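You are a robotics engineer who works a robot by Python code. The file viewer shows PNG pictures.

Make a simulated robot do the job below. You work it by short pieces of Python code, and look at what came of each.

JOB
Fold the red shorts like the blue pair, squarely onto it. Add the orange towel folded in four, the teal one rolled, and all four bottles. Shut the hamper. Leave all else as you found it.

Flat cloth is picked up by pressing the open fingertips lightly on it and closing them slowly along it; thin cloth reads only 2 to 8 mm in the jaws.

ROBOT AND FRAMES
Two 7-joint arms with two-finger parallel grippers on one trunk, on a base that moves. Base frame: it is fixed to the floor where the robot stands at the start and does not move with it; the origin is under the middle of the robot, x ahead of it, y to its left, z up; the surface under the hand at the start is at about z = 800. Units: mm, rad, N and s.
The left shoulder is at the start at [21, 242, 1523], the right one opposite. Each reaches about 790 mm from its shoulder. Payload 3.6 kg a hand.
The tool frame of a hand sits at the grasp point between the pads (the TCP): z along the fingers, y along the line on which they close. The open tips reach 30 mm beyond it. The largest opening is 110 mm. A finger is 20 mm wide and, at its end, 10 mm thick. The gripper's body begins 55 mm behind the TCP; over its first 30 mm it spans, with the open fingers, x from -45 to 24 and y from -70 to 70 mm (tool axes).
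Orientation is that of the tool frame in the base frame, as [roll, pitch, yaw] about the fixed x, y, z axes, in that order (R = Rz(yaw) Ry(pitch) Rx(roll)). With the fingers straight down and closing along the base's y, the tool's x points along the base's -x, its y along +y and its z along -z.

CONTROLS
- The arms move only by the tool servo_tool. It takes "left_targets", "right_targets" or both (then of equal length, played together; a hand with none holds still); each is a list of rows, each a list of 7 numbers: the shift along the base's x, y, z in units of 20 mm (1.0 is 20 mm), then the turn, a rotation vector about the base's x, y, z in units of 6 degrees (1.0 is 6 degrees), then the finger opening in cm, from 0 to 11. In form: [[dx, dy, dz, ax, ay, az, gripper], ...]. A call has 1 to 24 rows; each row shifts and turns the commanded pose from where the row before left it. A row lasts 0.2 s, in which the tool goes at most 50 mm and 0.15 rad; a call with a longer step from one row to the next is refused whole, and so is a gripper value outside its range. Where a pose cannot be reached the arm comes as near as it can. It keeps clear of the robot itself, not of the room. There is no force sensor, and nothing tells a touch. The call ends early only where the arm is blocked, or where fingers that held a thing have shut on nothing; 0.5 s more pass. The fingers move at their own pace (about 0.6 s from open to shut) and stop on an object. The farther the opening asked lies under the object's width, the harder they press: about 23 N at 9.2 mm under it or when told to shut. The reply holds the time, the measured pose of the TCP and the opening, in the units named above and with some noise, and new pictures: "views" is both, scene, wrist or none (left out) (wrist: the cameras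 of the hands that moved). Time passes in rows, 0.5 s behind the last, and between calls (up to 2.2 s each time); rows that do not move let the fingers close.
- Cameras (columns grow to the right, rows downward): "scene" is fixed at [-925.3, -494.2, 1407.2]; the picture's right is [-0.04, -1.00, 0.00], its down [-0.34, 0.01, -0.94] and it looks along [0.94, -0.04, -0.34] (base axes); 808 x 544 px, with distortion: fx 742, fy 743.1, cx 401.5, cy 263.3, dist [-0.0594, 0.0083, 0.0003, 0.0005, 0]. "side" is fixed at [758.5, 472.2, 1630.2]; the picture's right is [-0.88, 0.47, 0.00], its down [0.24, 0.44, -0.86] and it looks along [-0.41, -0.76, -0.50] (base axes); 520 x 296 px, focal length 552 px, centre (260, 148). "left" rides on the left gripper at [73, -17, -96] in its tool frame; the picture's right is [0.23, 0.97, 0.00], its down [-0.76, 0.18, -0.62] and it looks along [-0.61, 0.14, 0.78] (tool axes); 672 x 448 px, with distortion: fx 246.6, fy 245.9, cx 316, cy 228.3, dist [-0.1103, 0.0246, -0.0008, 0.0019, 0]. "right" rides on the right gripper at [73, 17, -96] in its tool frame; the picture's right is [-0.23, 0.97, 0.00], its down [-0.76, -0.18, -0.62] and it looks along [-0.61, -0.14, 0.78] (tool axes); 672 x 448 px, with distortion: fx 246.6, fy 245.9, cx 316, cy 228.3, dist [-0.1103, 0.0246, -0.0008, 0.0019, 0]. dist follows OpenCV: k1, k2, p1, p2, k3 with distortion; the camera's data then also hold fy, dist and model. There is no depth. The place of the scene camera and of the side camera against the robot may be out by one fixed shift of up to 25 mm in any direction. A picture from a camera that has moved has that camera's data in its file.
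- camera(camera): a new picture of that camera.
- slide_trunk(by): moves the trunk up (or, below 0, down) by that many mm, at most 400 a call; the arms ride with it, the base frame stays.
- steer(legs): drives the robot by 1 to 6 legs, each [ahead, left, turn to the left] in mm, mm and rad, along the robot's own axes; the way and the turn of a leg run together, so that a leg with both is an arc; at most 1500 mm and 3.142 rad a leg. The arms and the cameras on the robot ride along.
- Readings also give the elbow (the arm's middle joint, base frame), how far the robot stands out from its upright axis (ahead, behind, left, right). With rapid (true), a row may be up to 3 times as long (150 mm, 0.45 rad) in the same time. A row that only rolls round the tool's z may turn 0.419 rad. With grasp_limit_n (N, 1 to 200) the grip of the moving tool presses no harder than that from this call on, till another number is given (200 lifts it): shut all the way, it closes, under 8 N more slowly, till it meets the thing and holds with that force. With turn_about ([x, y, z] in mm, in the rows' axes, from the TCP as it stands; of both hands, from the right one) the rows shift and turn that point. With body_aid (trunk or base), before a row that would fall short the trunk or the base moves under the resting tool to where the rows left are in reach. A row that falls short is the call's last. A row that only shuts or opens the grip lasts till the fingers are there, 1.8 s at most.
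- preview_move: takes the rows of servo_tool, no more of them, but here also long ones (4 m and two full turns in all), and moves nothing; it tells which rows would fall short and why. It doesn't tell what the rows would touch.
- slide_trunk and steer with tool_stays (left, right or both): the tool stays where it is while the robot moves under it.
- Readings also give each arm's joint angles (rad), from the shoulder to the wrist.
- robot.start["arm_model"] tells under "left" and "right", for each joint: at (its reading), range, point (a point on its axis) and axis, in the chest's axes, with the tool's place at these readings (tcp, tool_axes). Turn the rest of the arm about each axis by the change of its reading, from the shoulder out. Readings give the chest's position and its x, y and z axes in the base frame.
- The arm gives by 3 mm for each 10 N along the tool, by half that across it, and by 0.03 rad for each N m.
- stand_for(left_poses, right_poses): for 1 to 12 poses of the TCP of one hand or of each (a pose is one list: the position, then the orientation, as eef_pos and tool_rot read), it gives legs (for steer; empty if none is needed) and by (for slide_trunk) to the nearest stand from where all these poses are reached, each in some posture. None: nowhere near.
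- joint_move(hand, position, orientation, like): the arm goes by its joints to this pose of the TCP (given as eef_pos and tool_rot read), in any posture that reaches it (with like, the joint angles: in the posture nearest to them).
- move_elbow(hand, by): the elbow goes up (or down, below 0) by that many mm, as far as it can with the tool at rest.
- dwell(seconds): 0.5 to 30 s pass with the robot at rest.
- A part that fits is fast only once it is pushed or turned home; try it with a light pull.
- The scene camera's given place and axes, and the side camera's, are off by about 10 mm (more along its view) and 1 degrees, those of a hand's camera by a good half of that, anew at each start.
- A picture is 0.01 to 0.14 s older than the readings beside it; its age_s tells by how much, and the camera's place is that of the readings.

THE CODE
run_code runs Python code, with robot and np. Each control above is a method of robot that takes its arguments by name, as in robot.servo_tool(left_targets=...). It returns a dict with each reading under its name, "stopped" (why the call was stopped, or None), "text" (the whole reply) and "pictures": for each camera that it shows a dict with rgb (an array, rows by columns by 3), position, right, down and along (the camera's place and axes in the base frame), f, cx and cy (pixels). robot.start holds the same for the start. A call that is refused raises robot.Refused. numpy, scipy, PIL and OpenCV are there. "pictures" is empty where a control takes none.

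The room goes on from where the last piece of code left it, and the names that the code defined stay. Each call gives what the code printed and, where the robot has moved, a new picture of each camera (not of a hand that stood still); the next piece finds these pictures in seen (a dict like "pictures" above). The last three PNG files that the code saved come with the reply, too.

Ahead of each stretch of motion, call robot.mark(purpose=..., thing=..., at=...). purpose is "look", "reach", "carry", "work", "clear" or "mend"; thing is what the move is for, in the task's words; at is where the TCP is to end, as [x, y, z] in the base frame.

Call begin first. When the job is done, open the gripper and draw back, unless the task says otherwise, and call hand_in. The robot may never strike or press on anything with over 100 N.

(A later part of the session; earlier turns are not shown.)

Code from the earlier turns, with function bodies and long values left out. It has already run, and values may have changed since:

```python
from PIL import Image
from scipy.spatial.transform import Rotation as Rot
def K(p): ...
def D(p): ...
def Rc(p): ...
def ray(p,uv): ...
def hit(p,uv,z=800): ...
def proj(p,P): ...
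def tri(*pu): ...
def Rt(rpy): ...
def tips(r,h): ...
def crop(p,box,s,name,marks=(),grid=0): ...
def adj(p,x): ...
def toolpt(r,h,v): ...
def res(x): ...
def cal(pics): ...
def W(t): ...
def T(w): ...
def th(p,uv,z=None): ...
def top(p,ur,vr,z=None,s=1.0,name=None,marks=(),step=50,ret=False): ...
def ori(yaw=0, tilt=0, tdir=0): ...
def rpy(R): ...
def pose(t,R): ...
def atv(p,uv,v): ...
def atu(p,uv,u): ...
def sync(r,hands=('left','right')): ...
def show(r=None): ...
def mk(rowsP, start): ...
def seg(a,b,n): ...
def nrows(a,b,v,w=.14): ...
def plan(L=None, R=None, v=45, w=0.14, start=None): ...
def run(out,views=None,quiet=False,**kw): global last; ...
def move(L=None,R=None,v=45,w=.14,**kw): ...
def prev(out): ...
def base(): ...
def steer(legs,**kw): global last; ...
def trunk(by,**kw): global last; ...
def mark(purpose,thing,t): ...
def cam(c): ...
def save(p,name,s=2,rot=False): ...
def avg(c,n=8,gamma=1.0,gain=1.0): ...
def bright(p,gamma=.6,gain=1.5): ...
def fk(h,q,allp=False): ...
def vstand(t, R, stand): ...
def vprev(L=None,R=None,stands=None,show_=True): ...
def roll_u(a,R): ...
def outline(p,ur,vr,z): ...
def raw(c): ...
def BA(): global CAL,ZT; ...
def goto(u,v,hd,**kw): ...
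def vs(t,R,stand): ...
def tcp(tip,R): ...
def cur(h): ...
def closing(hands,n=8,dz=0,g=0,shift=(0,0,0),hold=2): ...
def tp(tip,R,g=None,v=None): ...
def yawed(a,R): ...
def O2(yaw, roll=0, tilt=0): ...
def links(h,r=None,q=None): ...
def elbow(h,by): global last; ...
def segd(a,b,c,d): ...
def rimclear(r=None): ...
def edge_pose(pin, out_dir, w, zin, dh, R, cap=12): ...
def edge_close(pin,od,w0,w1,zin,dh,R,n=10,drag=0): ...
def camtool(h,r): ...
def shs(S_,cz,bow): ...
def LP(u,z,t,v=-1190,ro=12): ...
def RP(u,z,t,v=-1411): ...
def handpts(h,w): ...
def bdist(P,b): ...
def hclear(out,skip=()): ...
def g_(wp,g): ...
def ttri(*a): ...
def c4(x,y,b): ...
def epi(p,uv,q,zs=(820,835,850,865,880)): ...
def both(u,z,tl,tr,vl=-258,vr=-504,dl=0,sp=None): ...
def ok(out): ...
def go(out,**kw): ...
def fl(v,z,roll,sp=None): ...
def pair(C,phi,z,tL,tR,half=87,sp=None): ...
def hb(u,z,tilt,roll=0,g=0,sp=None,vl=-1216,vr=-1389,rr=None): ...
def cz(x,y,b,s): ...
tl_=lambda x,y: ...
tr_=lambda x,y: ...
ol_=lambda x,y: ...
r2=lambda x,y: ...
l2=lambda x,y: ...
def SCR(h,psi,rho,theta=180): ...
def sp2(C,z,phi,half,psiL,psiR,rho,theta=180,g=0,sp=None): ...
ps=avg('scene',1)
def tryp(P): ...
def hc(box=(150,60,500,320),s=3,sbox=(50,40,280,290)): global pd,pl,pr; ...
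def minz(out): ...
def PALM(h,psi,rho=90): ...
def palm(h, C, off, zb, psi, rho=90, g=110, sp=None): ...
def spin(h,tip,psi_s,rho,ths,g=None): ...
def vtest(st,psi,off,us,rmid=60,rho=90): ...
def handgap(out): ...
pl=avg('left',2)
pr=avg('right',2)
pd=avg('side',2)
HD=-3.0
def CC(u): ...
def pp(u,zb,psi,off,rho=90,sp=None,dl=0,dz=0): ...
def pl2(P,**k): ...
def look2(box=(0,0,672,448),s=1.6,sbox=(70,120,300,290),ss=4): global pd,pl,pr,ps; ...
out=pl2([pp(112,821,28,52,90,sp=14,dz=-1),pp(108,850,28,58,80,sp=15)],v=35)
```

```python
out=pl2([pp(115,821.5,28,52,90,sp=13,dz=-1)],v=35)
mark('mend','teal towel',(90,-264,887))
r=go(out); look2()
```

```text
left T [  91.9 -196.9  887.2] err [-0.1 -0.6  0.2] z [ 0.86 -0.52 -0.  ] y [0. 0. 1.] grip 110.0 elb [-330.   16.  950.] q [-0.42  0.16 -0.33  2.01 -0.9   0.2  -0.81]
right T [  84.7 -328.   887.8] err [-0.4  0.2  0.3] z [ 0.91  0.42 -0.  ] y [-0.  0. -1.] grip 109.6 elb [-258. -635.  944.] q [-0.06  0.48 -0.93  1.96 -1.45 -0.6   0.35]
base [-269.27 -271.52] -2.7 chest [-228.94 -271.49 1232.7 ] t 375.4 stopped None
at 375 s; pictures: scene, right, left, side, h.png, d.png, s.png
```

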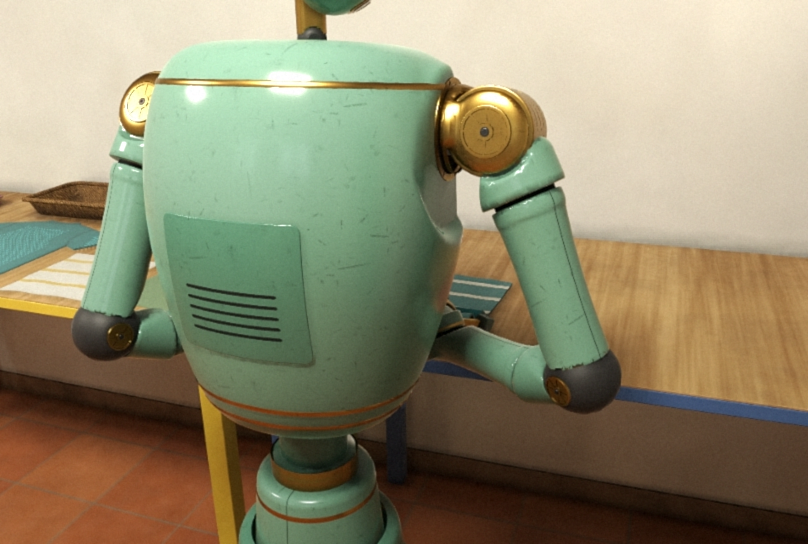

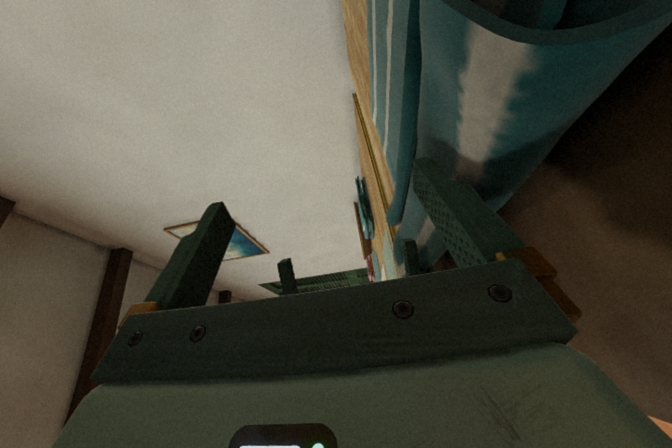

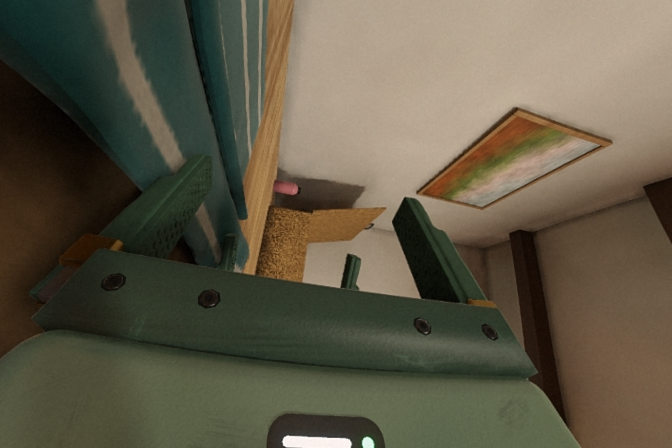

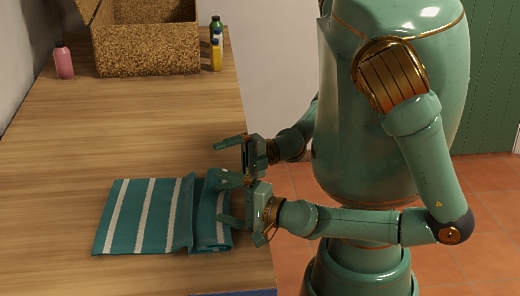

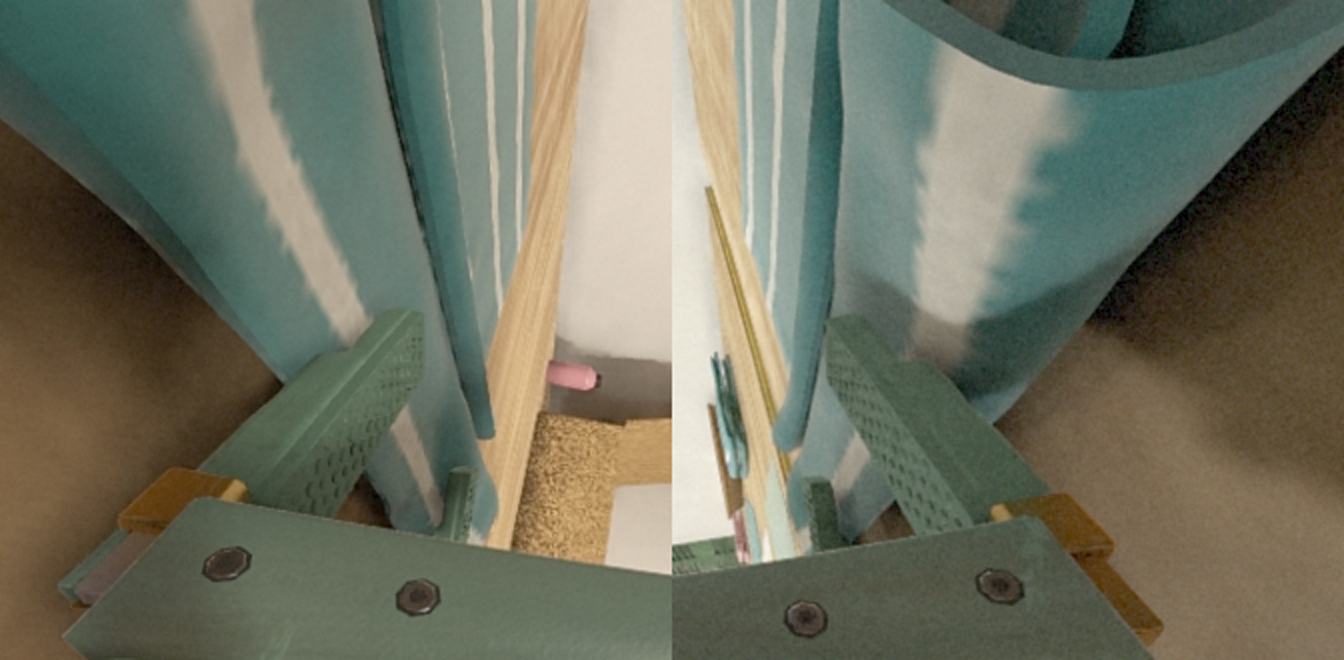

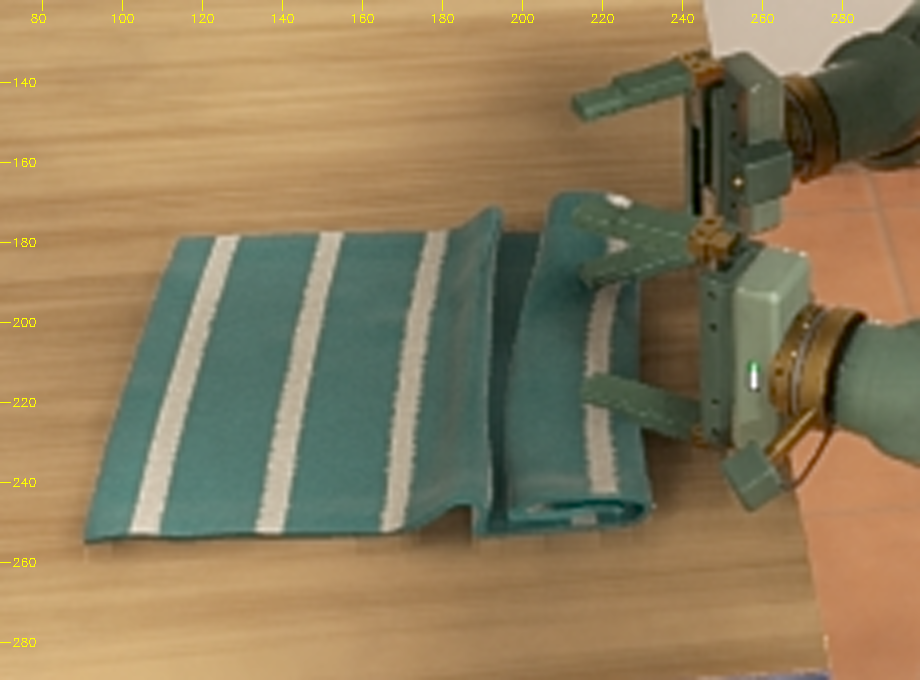

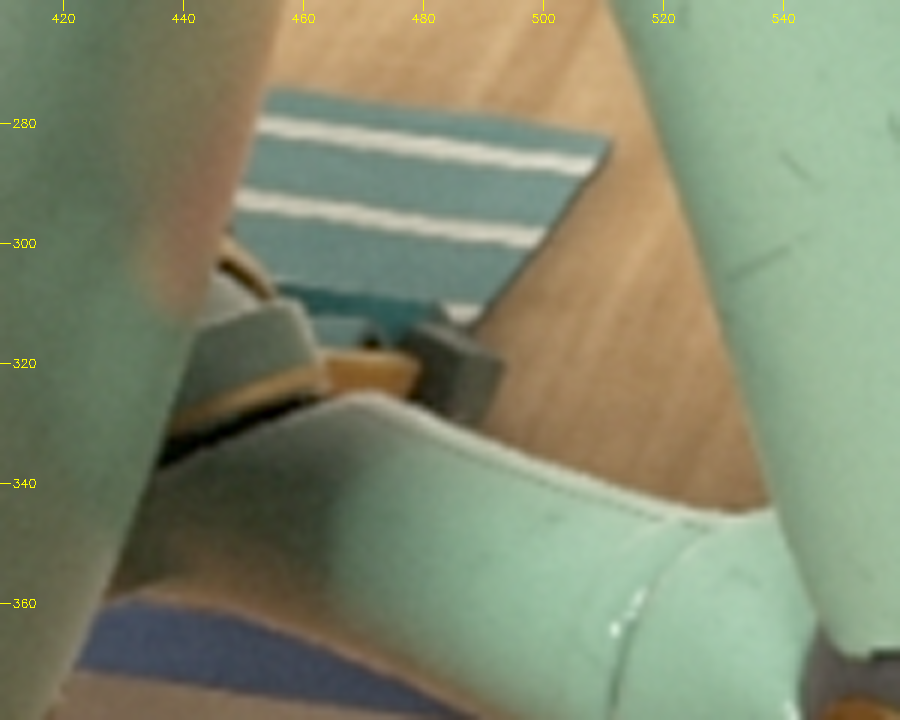

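```python
def RO(h,tilt,roll=0):
    s=1 if h=='left' else -1
    return Rot.from_euler('z',HD,degrees=True).as_matrix()@O2(270 if h=='left' else 90,-s*roll,tilt)
def two(u,z,tilt,g=None,sp=None,off=72,dl=0,dz=0,roll=0):
    a=np.radians(HD); n=np.array([-np.sin(a),np.cos(a)])
    return (tp(np.r_[np.array(CC(u+dl))+off*n,z+1.5+dz],RO('left',tilt,roll),g,sp),tp(np.r_[np.array(CC(u-dl))-off*n,z-dz],RO('right',tilt,roll),g,sp))
out=pl2([pp(113,848,26,56,84,sp=15),two(108,900,55,80,off=70,roll=10),two(92,872,24,50)],v=35); minz(out); print(handgap(out)); r=prev(out)
```

```text
left [825, 836, 846, 849, 852, 854, 856, 859, 859, 858, 858, 859, 859]
right [825, 835, 844, 848, 850, 852, 855, 858, 857, 857, 857, 857, 857]
[84, 83, 82, 88, 89, 85, 83, 80, 75, 69, 63, 58, 48]
right hand would fall short: row 7, 8 (row 7: the arm would meet the robot's body; short by 3.0 mm and 0.122 rad; another posture of the arm reaches the last pose; with body_aid the robot looks for a place from which the rows are in reach)
at 375 s; pictures: scene, side
```

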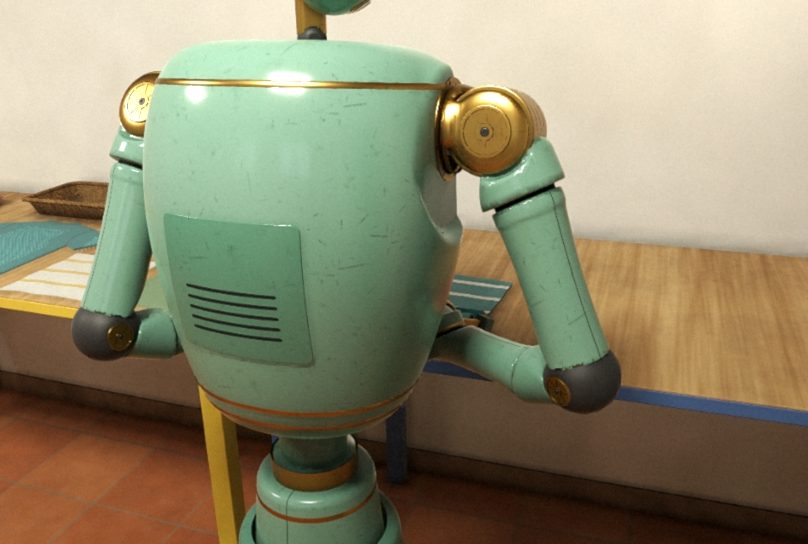

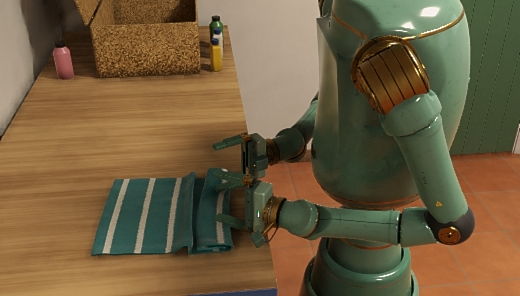

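```python
out=pl2([pp(115,845,28,54,85,sp=15),pp(105,856,28,60,66),pp(85,858,24,66,45,sp=30),two(92,868,24,50,roll=4)],v=35)
for h in out:  # close smoothly over the last two thirds
    n=len(out[h]); out[h]=[(p,R_,float(np.interp(i,[3,n-1],[110,50]))) for i,(p,R_,g) in enumerate(out[h])]
minz(out); print(handgap(out)); r=prev(out)
```

```text
left [829, 842, 848, 852, 860, 863, 866, 870, 866, 862, 858, 854]
right [828, 841, 846, 851, 859, 862, 865, 868, 864, 860, 857, 853]
[82, 79, 70, 61, 54, 50, 48, 47, 50, 54, 59, 66]
every row is in reach
at 375 s; pictures: scene, side
```

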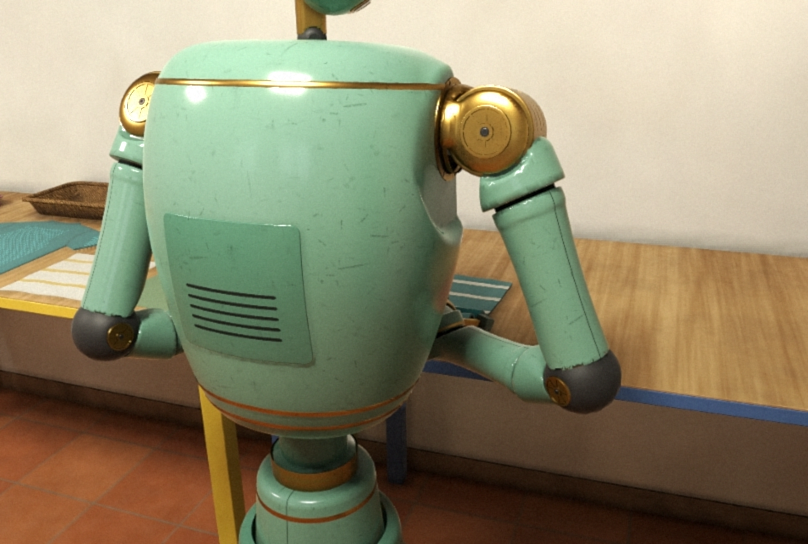

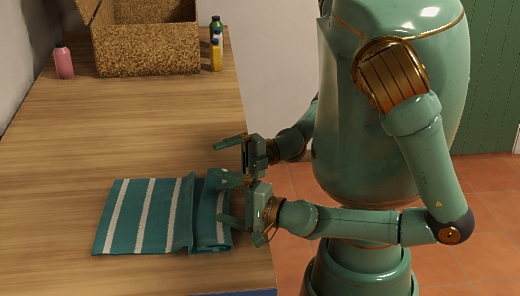

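```python
mark('reach','teal towel',(92,-262,868))
r=go(out)
def look3(ur=(30,260),z=812,s=2.6):
    global pl,pr,pd,ps
    pl=avg('left',2); pr=avg('right',2); pd=avg('side',2)
    a=top(bright(pl,.65,1.15),ur,(-440,-90),z=z,s=s); b=top(bright(pr,.55,1.25),ur,(-440,-90),z=z,s=s)
    Image.fromarray(np.vstack([a,b])).save('h.png')
    crop(bright(pd,.7,1.1),(70,120,300,290),4,'d.png',grid=20)
look3()
```

```text
left T [  83.1 -188.   896.8] err [-0.6 -0.2 -0. ] z [ 0.4  -0.09 -0.91] y [ 0.91 -0.05  0.41] grip 50.4 elb [-203.  -40.  918.] q [ 0.02  0.02 -0.53  2.32  0.65 -2.29 -0.31]
right T [  75.8 -335.3  894.7] err [-0.1  0.5 -0.6] z [ 0.41  0.05 -0.91] y [-0.91  0.05 -0.41] grip 50.2 elb [-210. -483.  920.] q [ 0.07 -0.04 -0.67  2.21  0.57 -2.29 -0.2 ]
base [-269.31 -271.42] -2.7 chest [-228.77 -271.64 1233.  ] t 378.5 stopped None
at 379 s; pictures: scene, right, left, side, h.png, d.png
```

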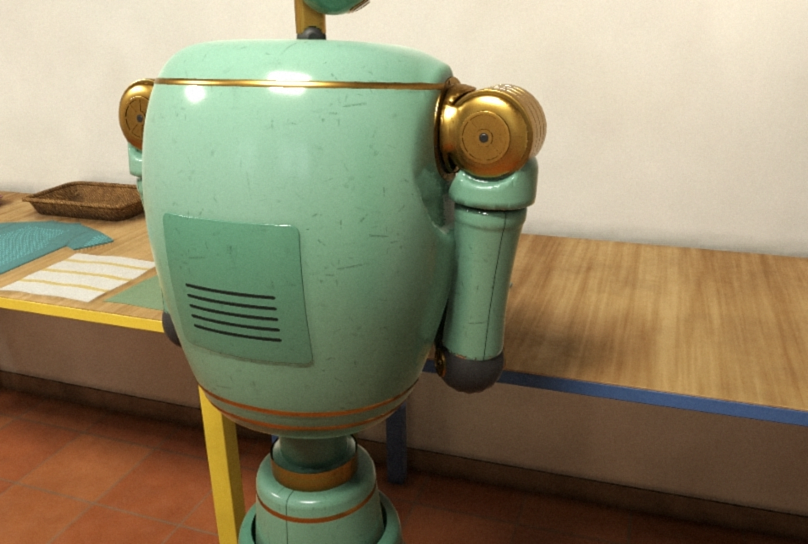

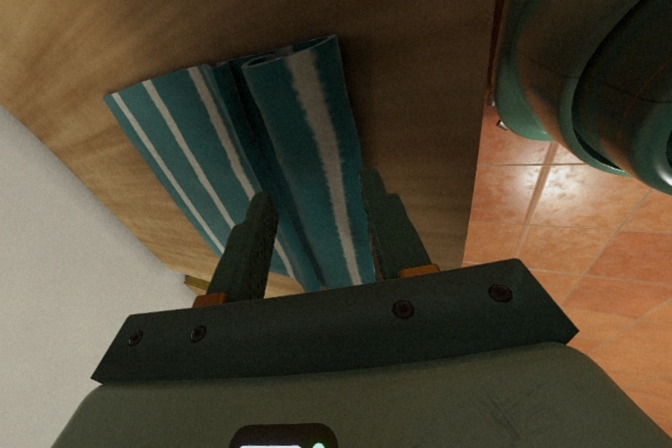

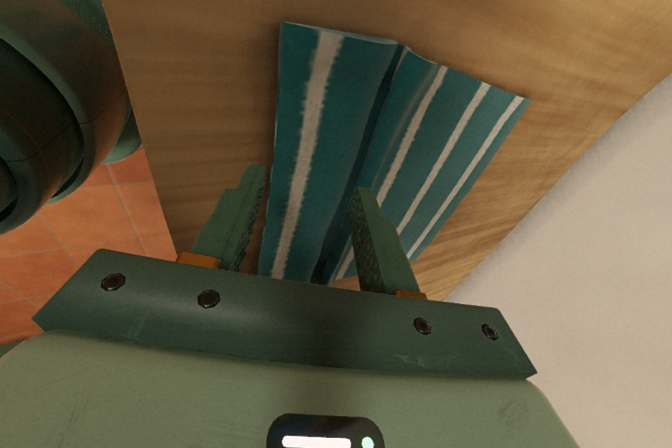

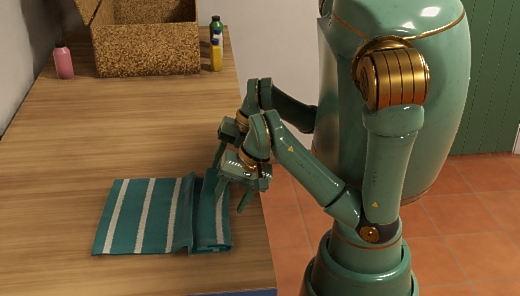

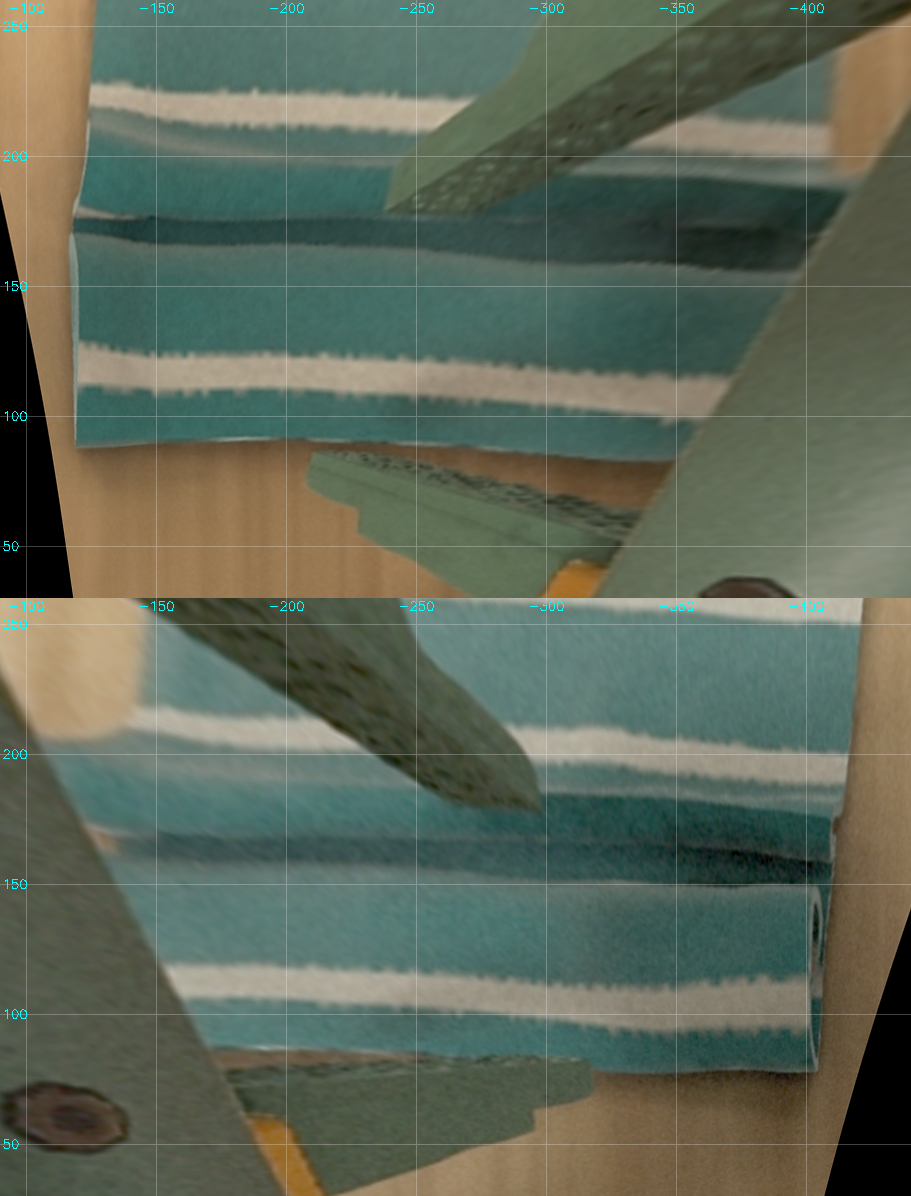

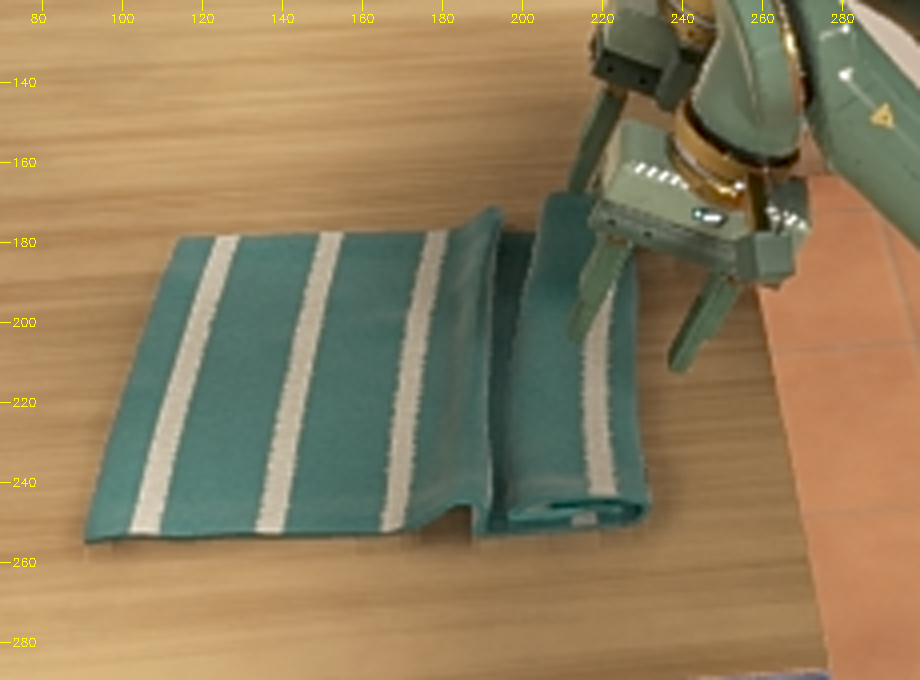

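```python
OD=(-np.cos(np.radians(HD)),-np.sin(np.radians(HD)))
TB={'left':799.5,'right':798.}
def ep(h,pin,w,zin,zref=None,cap=18,sp=None):
    tip,Rr=edge_pose(np.array(pin,float),np.array(OD),w,zin,(zref or zin)-TB[h]-1.2,RO(h,0),cap); return tp(tip,Rr,w,sp)
PIN={'left':(121,-192),'right':(108,-336)}; ZI={'left':814.,'right':812.5}
out=plan(**{k:[ep(h,PIN[h],43,ZI[h]+22,ZI[h]),ep(h,PIN[h],43,ZI[h],sp=8)] for k,h in(('L','left'),('R','right'))},v=25)
minz(out); print(handgap(out)); mark('reach','teal towel',(93,-264,838))
r=go(out)
def look4():
    global pl,pr,pd
    pl=avg('left',2); pr=avg('right',2); pd=avg('side',2)
    crop(np.hstack([bright(pl,.6,1.2)['rgb'][:300,160:490],bright(pr,.5,1.3)['rgb'][:300,150:480]]),(0,0,660,300),2,'h.png')
    crop(bright(pd,.7,1.1),(70,120,300,290),4,'d.png',grid=20)
look4()
```

```text
left [838, 822, 815, 808, 800]
right [837, 821, 813, 806, 799]
[60, 49, 49, 49, 49]
left T [  92.4 -190.3  838. ] err [-0.3  0.3  0.4] z [ 0.25 -0.01 -0.97] y [ 0.97 -0.05  0.25] grip 43.3 elb [-187.  -50.  918.] q [ 0.06 -0.01 -0.5   2.07  0.67 -2.28 -0.31]
right T [  79.9 -334.4  836. ] err [ 0.2  0.1 -0.1] z [ 0.25 -0.01 -0.97] y [-0.97  0.05 -0.25] grip 43.1 elb [-188. -491.  920.] q [ 0.14 -0.02 -0.67  1.99  0.68 -2.3  -0.11]
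base [-269.27 -271.52] -2.7 chest [-229.07 -271.43 1232.8 ] t 379.9 stopped None
at 380 s; pictures: scene, right, left, side, h.png, d.png
```

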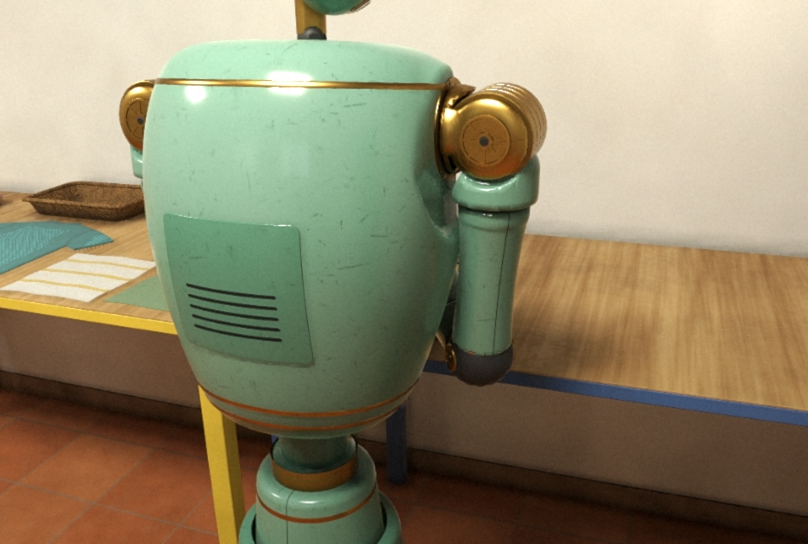

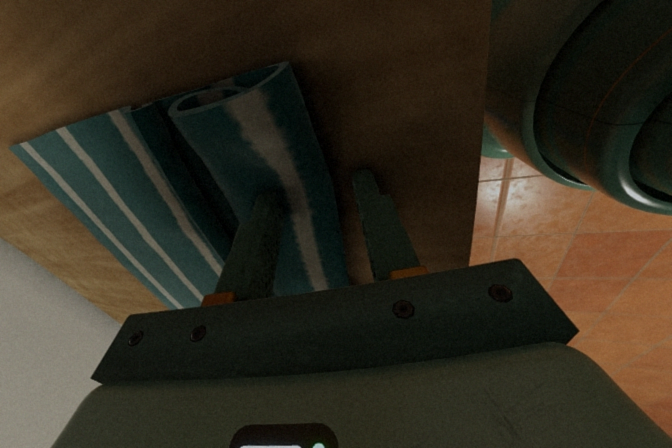

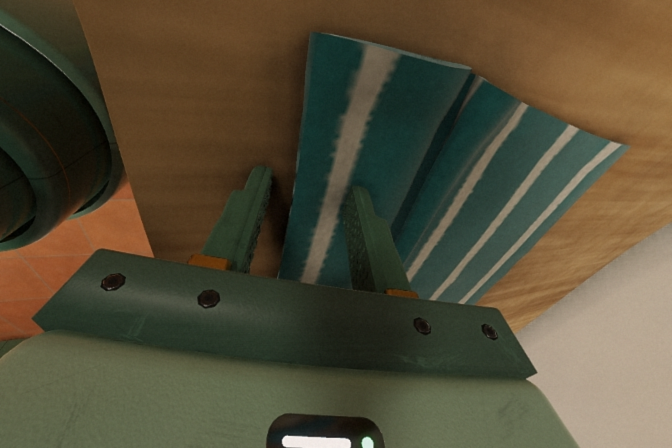

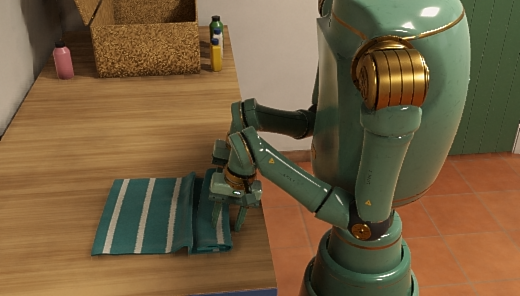

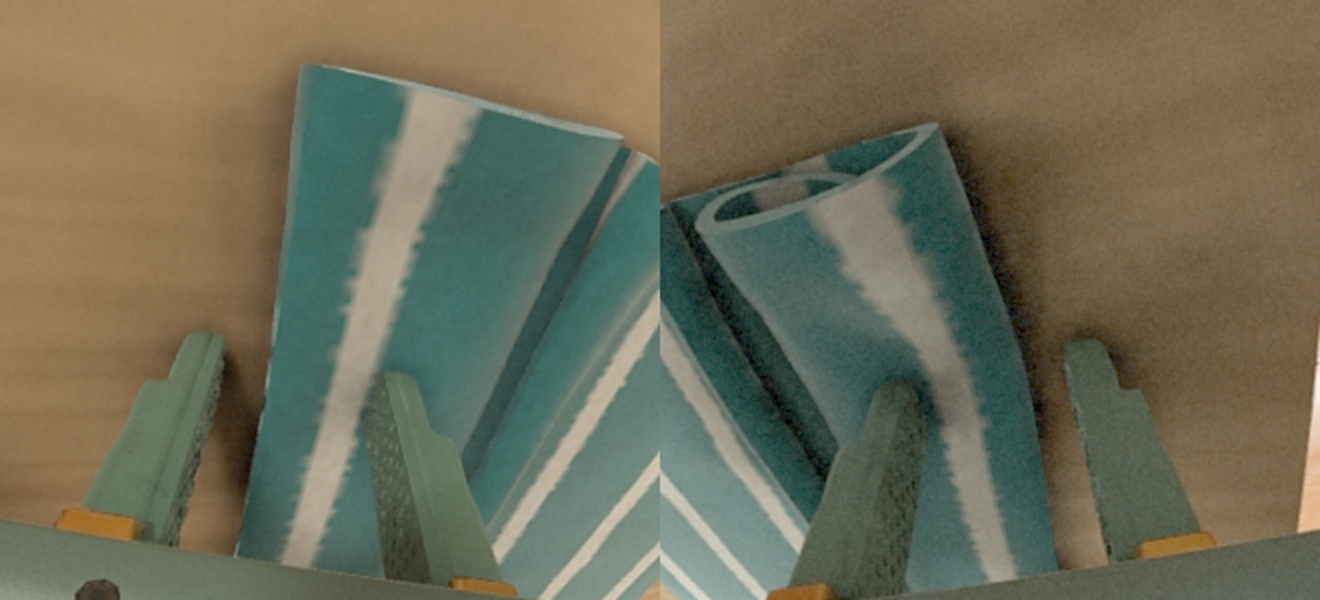

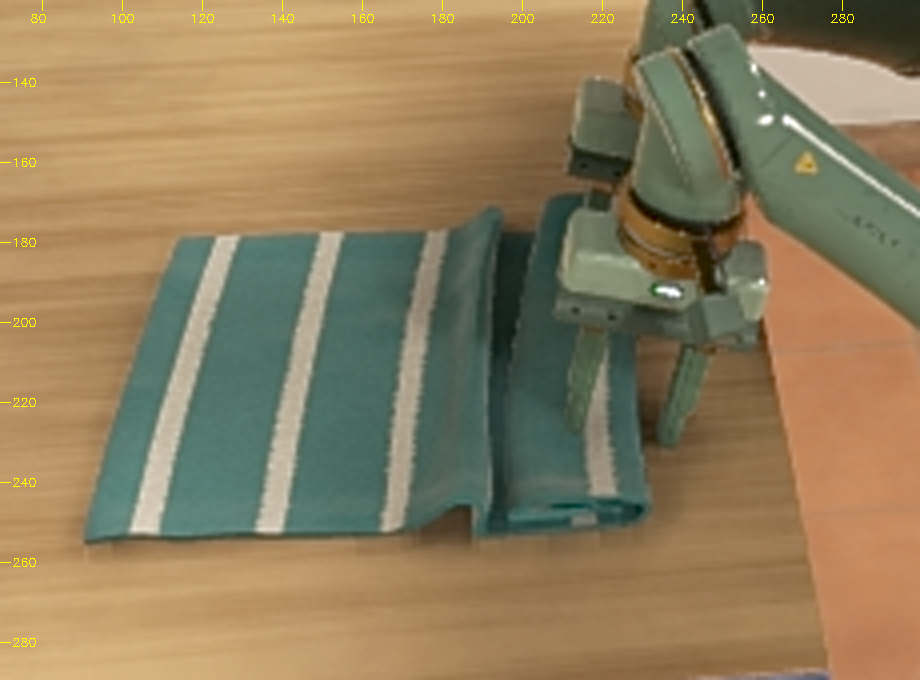

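```python
ZI={'left':811.,'right':809.3}
def pinch(PIN,ZI,w0=43,w1=8,n=7,cap=18):
    out={}
    for h in('left','right'):
        rows=[]
        for w in np.r_[w0,np.linspace(w0,w1,n+1)[1:]]:
            a=ep(h,PIN[h],w,ZI[h],cap=cap); rows.append((W(a[0]),a[1],float(w)))
        out[h]=rows+[(rows[-1][0],rows[-1][1],0.)]
    return out
out=pinch(PIN,ZI,43,10,7,14); minz(out)
mark('work','teal towel',(108,-264,838))
r=go(out,grasp_limit_n=15); look4()
```

```text
left [800, 800, 800, 801, 802, 803, 805, 806, 806]
right [799, 799, 799, 799, 801, 802, 803, 804, 804]
left T [ 108.3 -191.7  839.9] err [-0.6 -0.3  1. ] z [ 0.24 -0.01 -0.97] y [ 0.97 -0.06  0.24] grip 13.5 elb [-171.  -55.  920.] q [ 0.12 -0.03 -0.48  2.02  0.7  -2.3  -0.3 ]
right T [  96.1 -334.9  838.3] err [0.1 0.5 1.1] z [ 0.24 -0.01 -0.97] y [-0.97  0.06 -0.24] grip 8.7 elb [-174. -485.  923.] q [ 0.18 -0.04 -0.64  1.94  0.7  -2.31 -0.13]
base [-269.27 -271.52] -2.7 chest [-229.35 -271.54 1233.2 ] t 382.5 stopped None
at 383 s; pictures: scene, right, left, side, h.png, d.png
```

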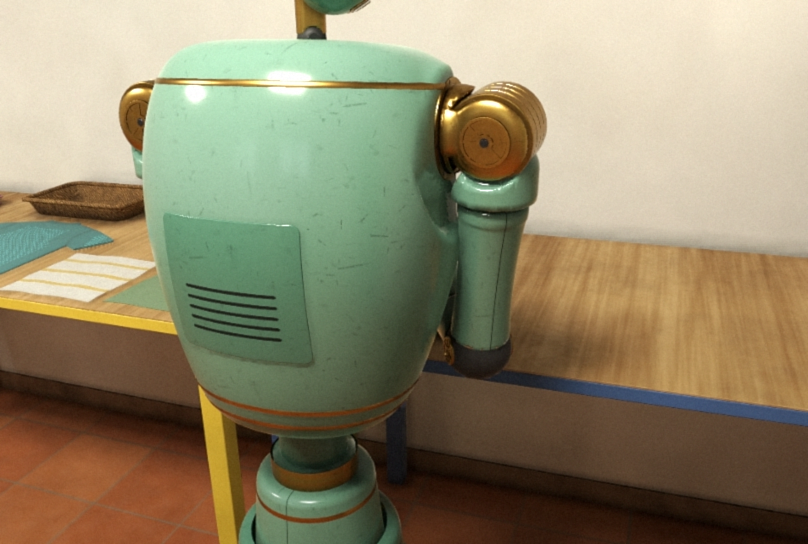

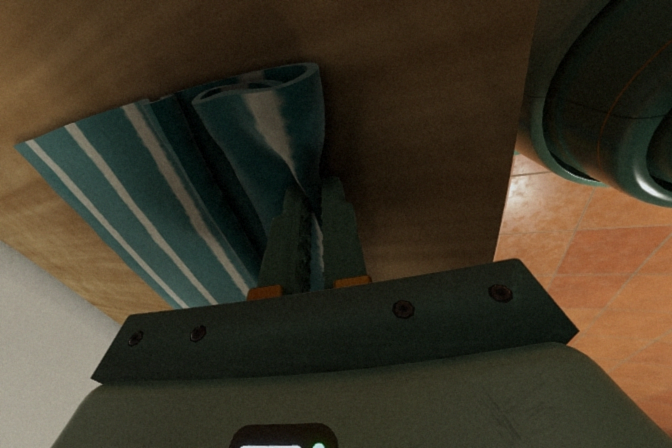

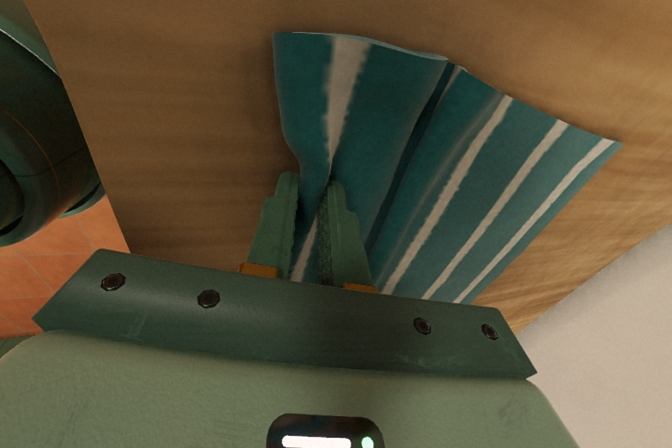

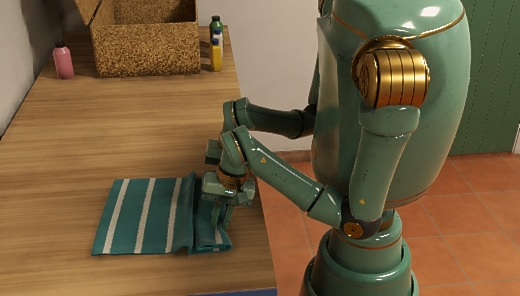

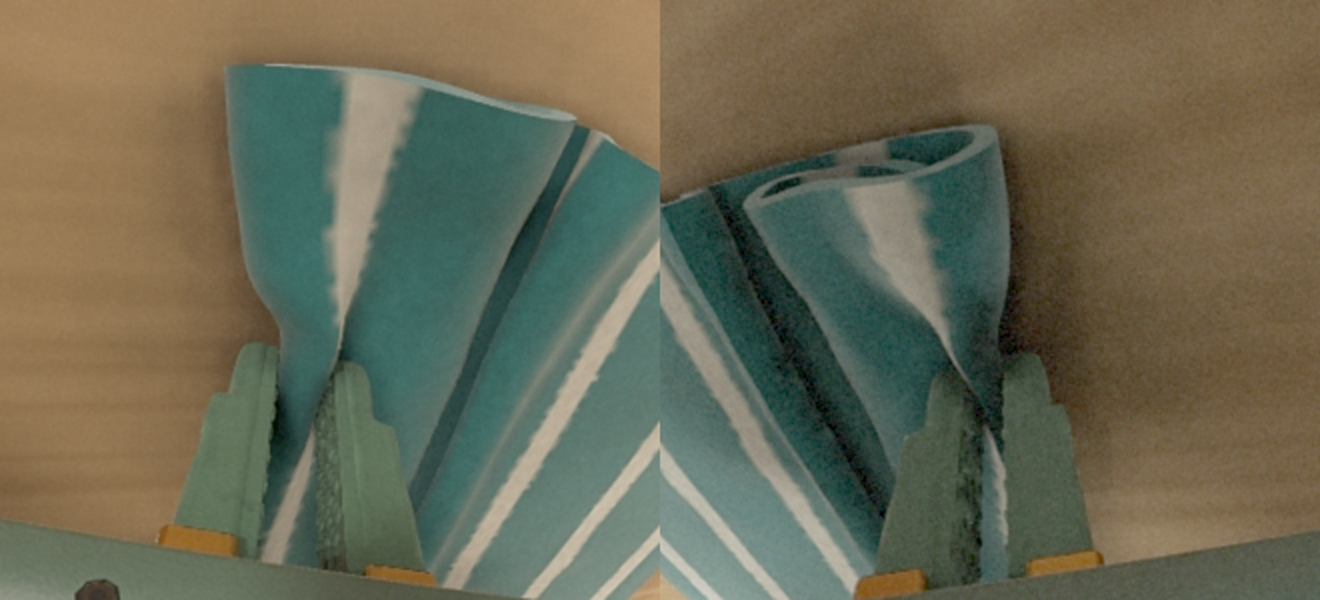

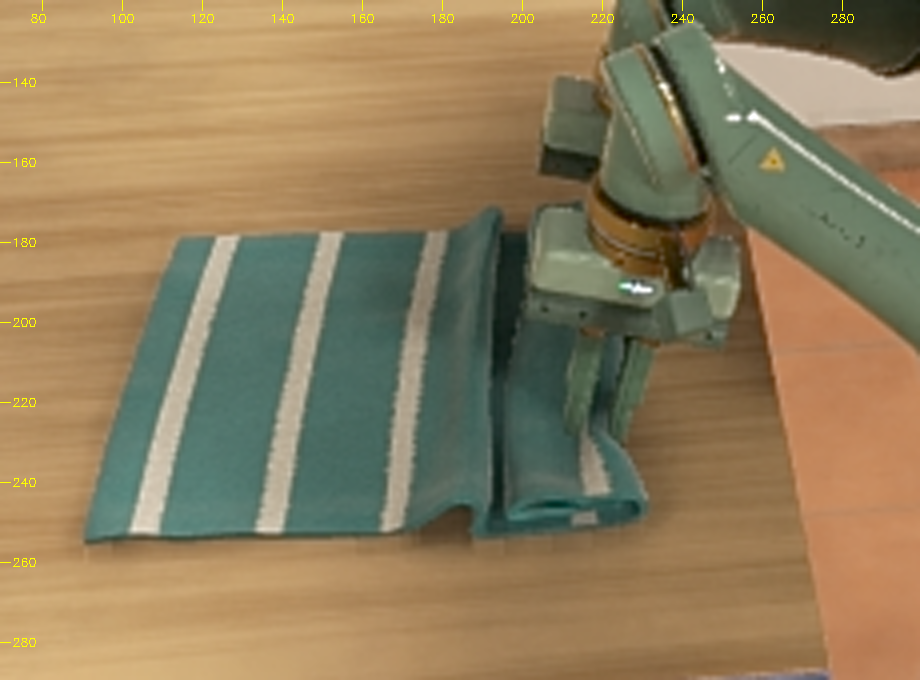

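```python
def arc(pts,dl=2): return pl2([two(u,z,t,0,sp,dl=dl) for u,z,t,sp in pts],v=20,w=.12)
out=arc([(88,824,10,16),(68,836,2,14),(86,848,-8,16),(120,853,-16,18),(150,842,-23,16),(163,824,-25,12)])
minz(out); print(handgap(out)); r=prev(out)
```

```text
left [814, 823, 829, 837, 842, 847, 848, 849, 850, 846, 842, 838, 828, 819]
right [813, 821, 828, 835, 841, 846, 847, 848, 849, 844, 840, 836, 827, 818]
[48, 48, 48, 48, 48, 48, 48, 48, 48, 48, 48, 48, 48, 48]
every row is in reach
at 383 s; pictures: scene, side
```

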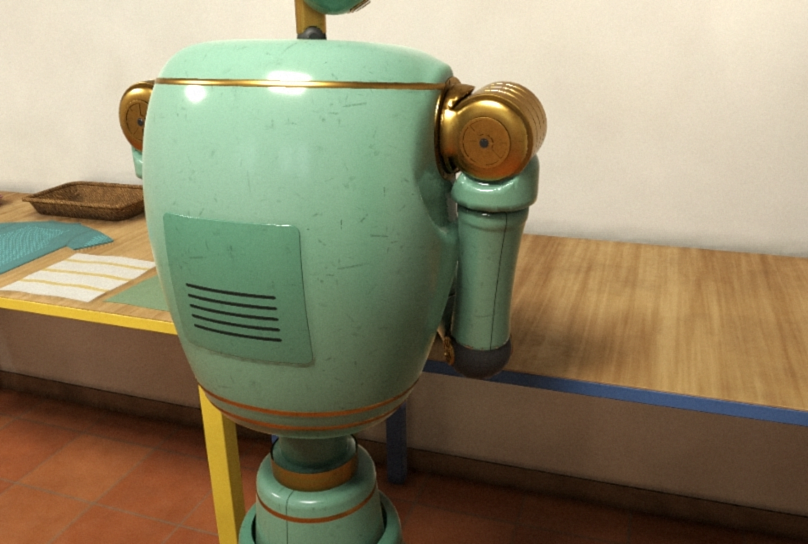

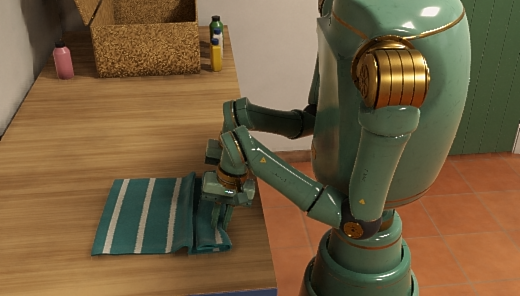

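```python
out=arc([(88,824,10,16),(68,836,2,14)])
mark('work','teal towel',(163,-266,850))
r=go(out); look4()
```

```text
left T [  72.6 -189.6  867.3] err [-0.1 -0.3 -0.2] z [ 0.03  0.   -1.  ] y [ 1.   -0.06  0.03] grip 12.7 elb [  -2.   89. 1018.] q [ 0.81  0.51 -1.24  2.09  1.59 -2.21  0.56]
right T [  61.4 -332.8  865.9] err [ 0.3  0.1 -0.1] z [ 0.04  0.   -1.  ] y [-1.    0.06 -0.04] grip 8.4 elb [ -10. -614. 1023.] q [ 0.89  0.38 -1.35  2.    1.58 -2.17  0.66]
base [-269.27 -271.52] -2.7 chest [-228.87 -271.68 1233.1 ] t 386.0 stopped None
at 386 s; pictures: scene, right, left, side, h.png, d.png
```

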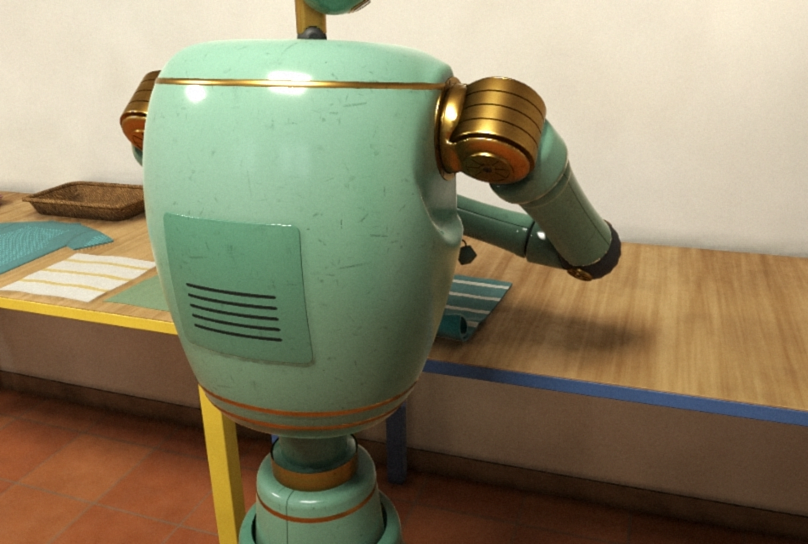

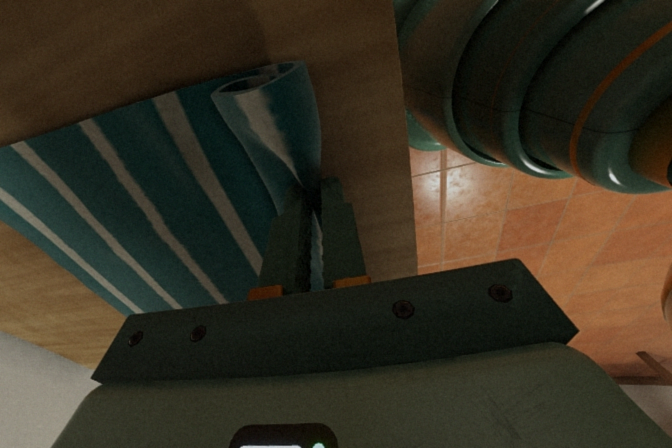

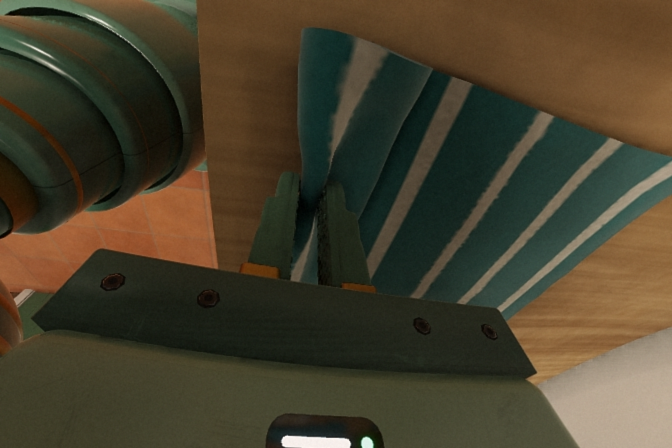

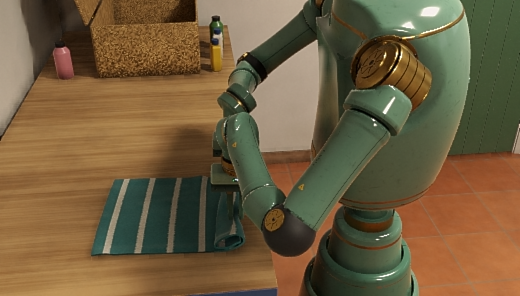

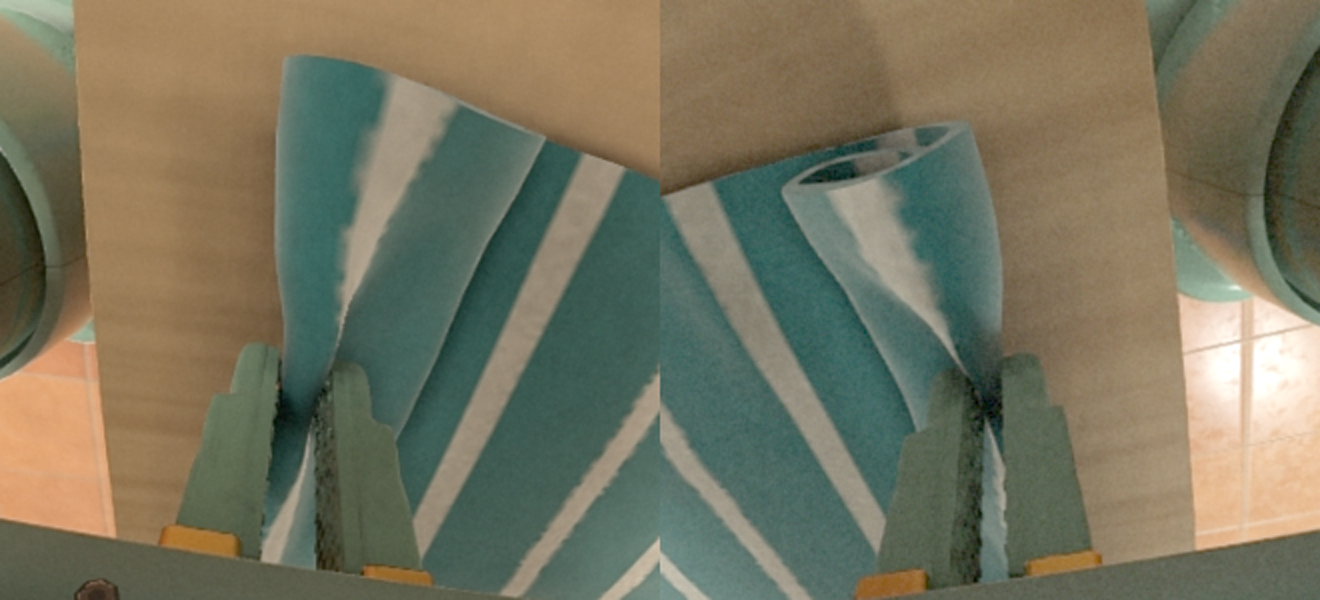

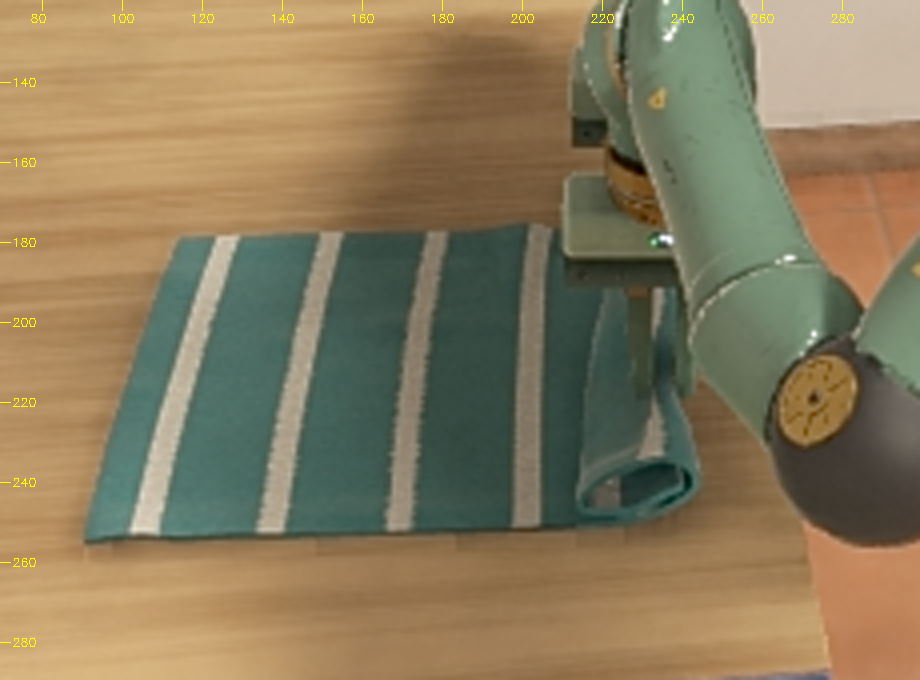

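```python
out=arc([(88,848,-8,16),(122,853,-17,18),(153,843,-25,16),(168,824,-30,12)])
r=go(out); look4()
```

```text
left T [ 188.6 -195.6  851.6] err [-0.2 -0.2  0.1] z [-0.5   0.03 -0.87] y [ 0.87 -0.05 -0.5 ] grip 12.2 elb [  67.  -13. 1063.] q [ 1.08  0.18 -1.17  1.02  2.17 -2.35  0.08]
right T [ 177.6 -338.7  850. ] err [0.4 0.2 0. ] z [-0.5   0.03 -0.87] y [-0.87  0.04  0.5 ] grip 8.0 elb [  45. -518. 1066.] q [ 1.09  0.06 -1.19  0.92  2.12 -2.3   0.08]
base [-269.27 -271.52] -2.7 chest [-228.49 -271.53 1231.9 ] t 388.7 stopped None
at 389 s; pictures: scene, right, left, side, h.png, d.png
```

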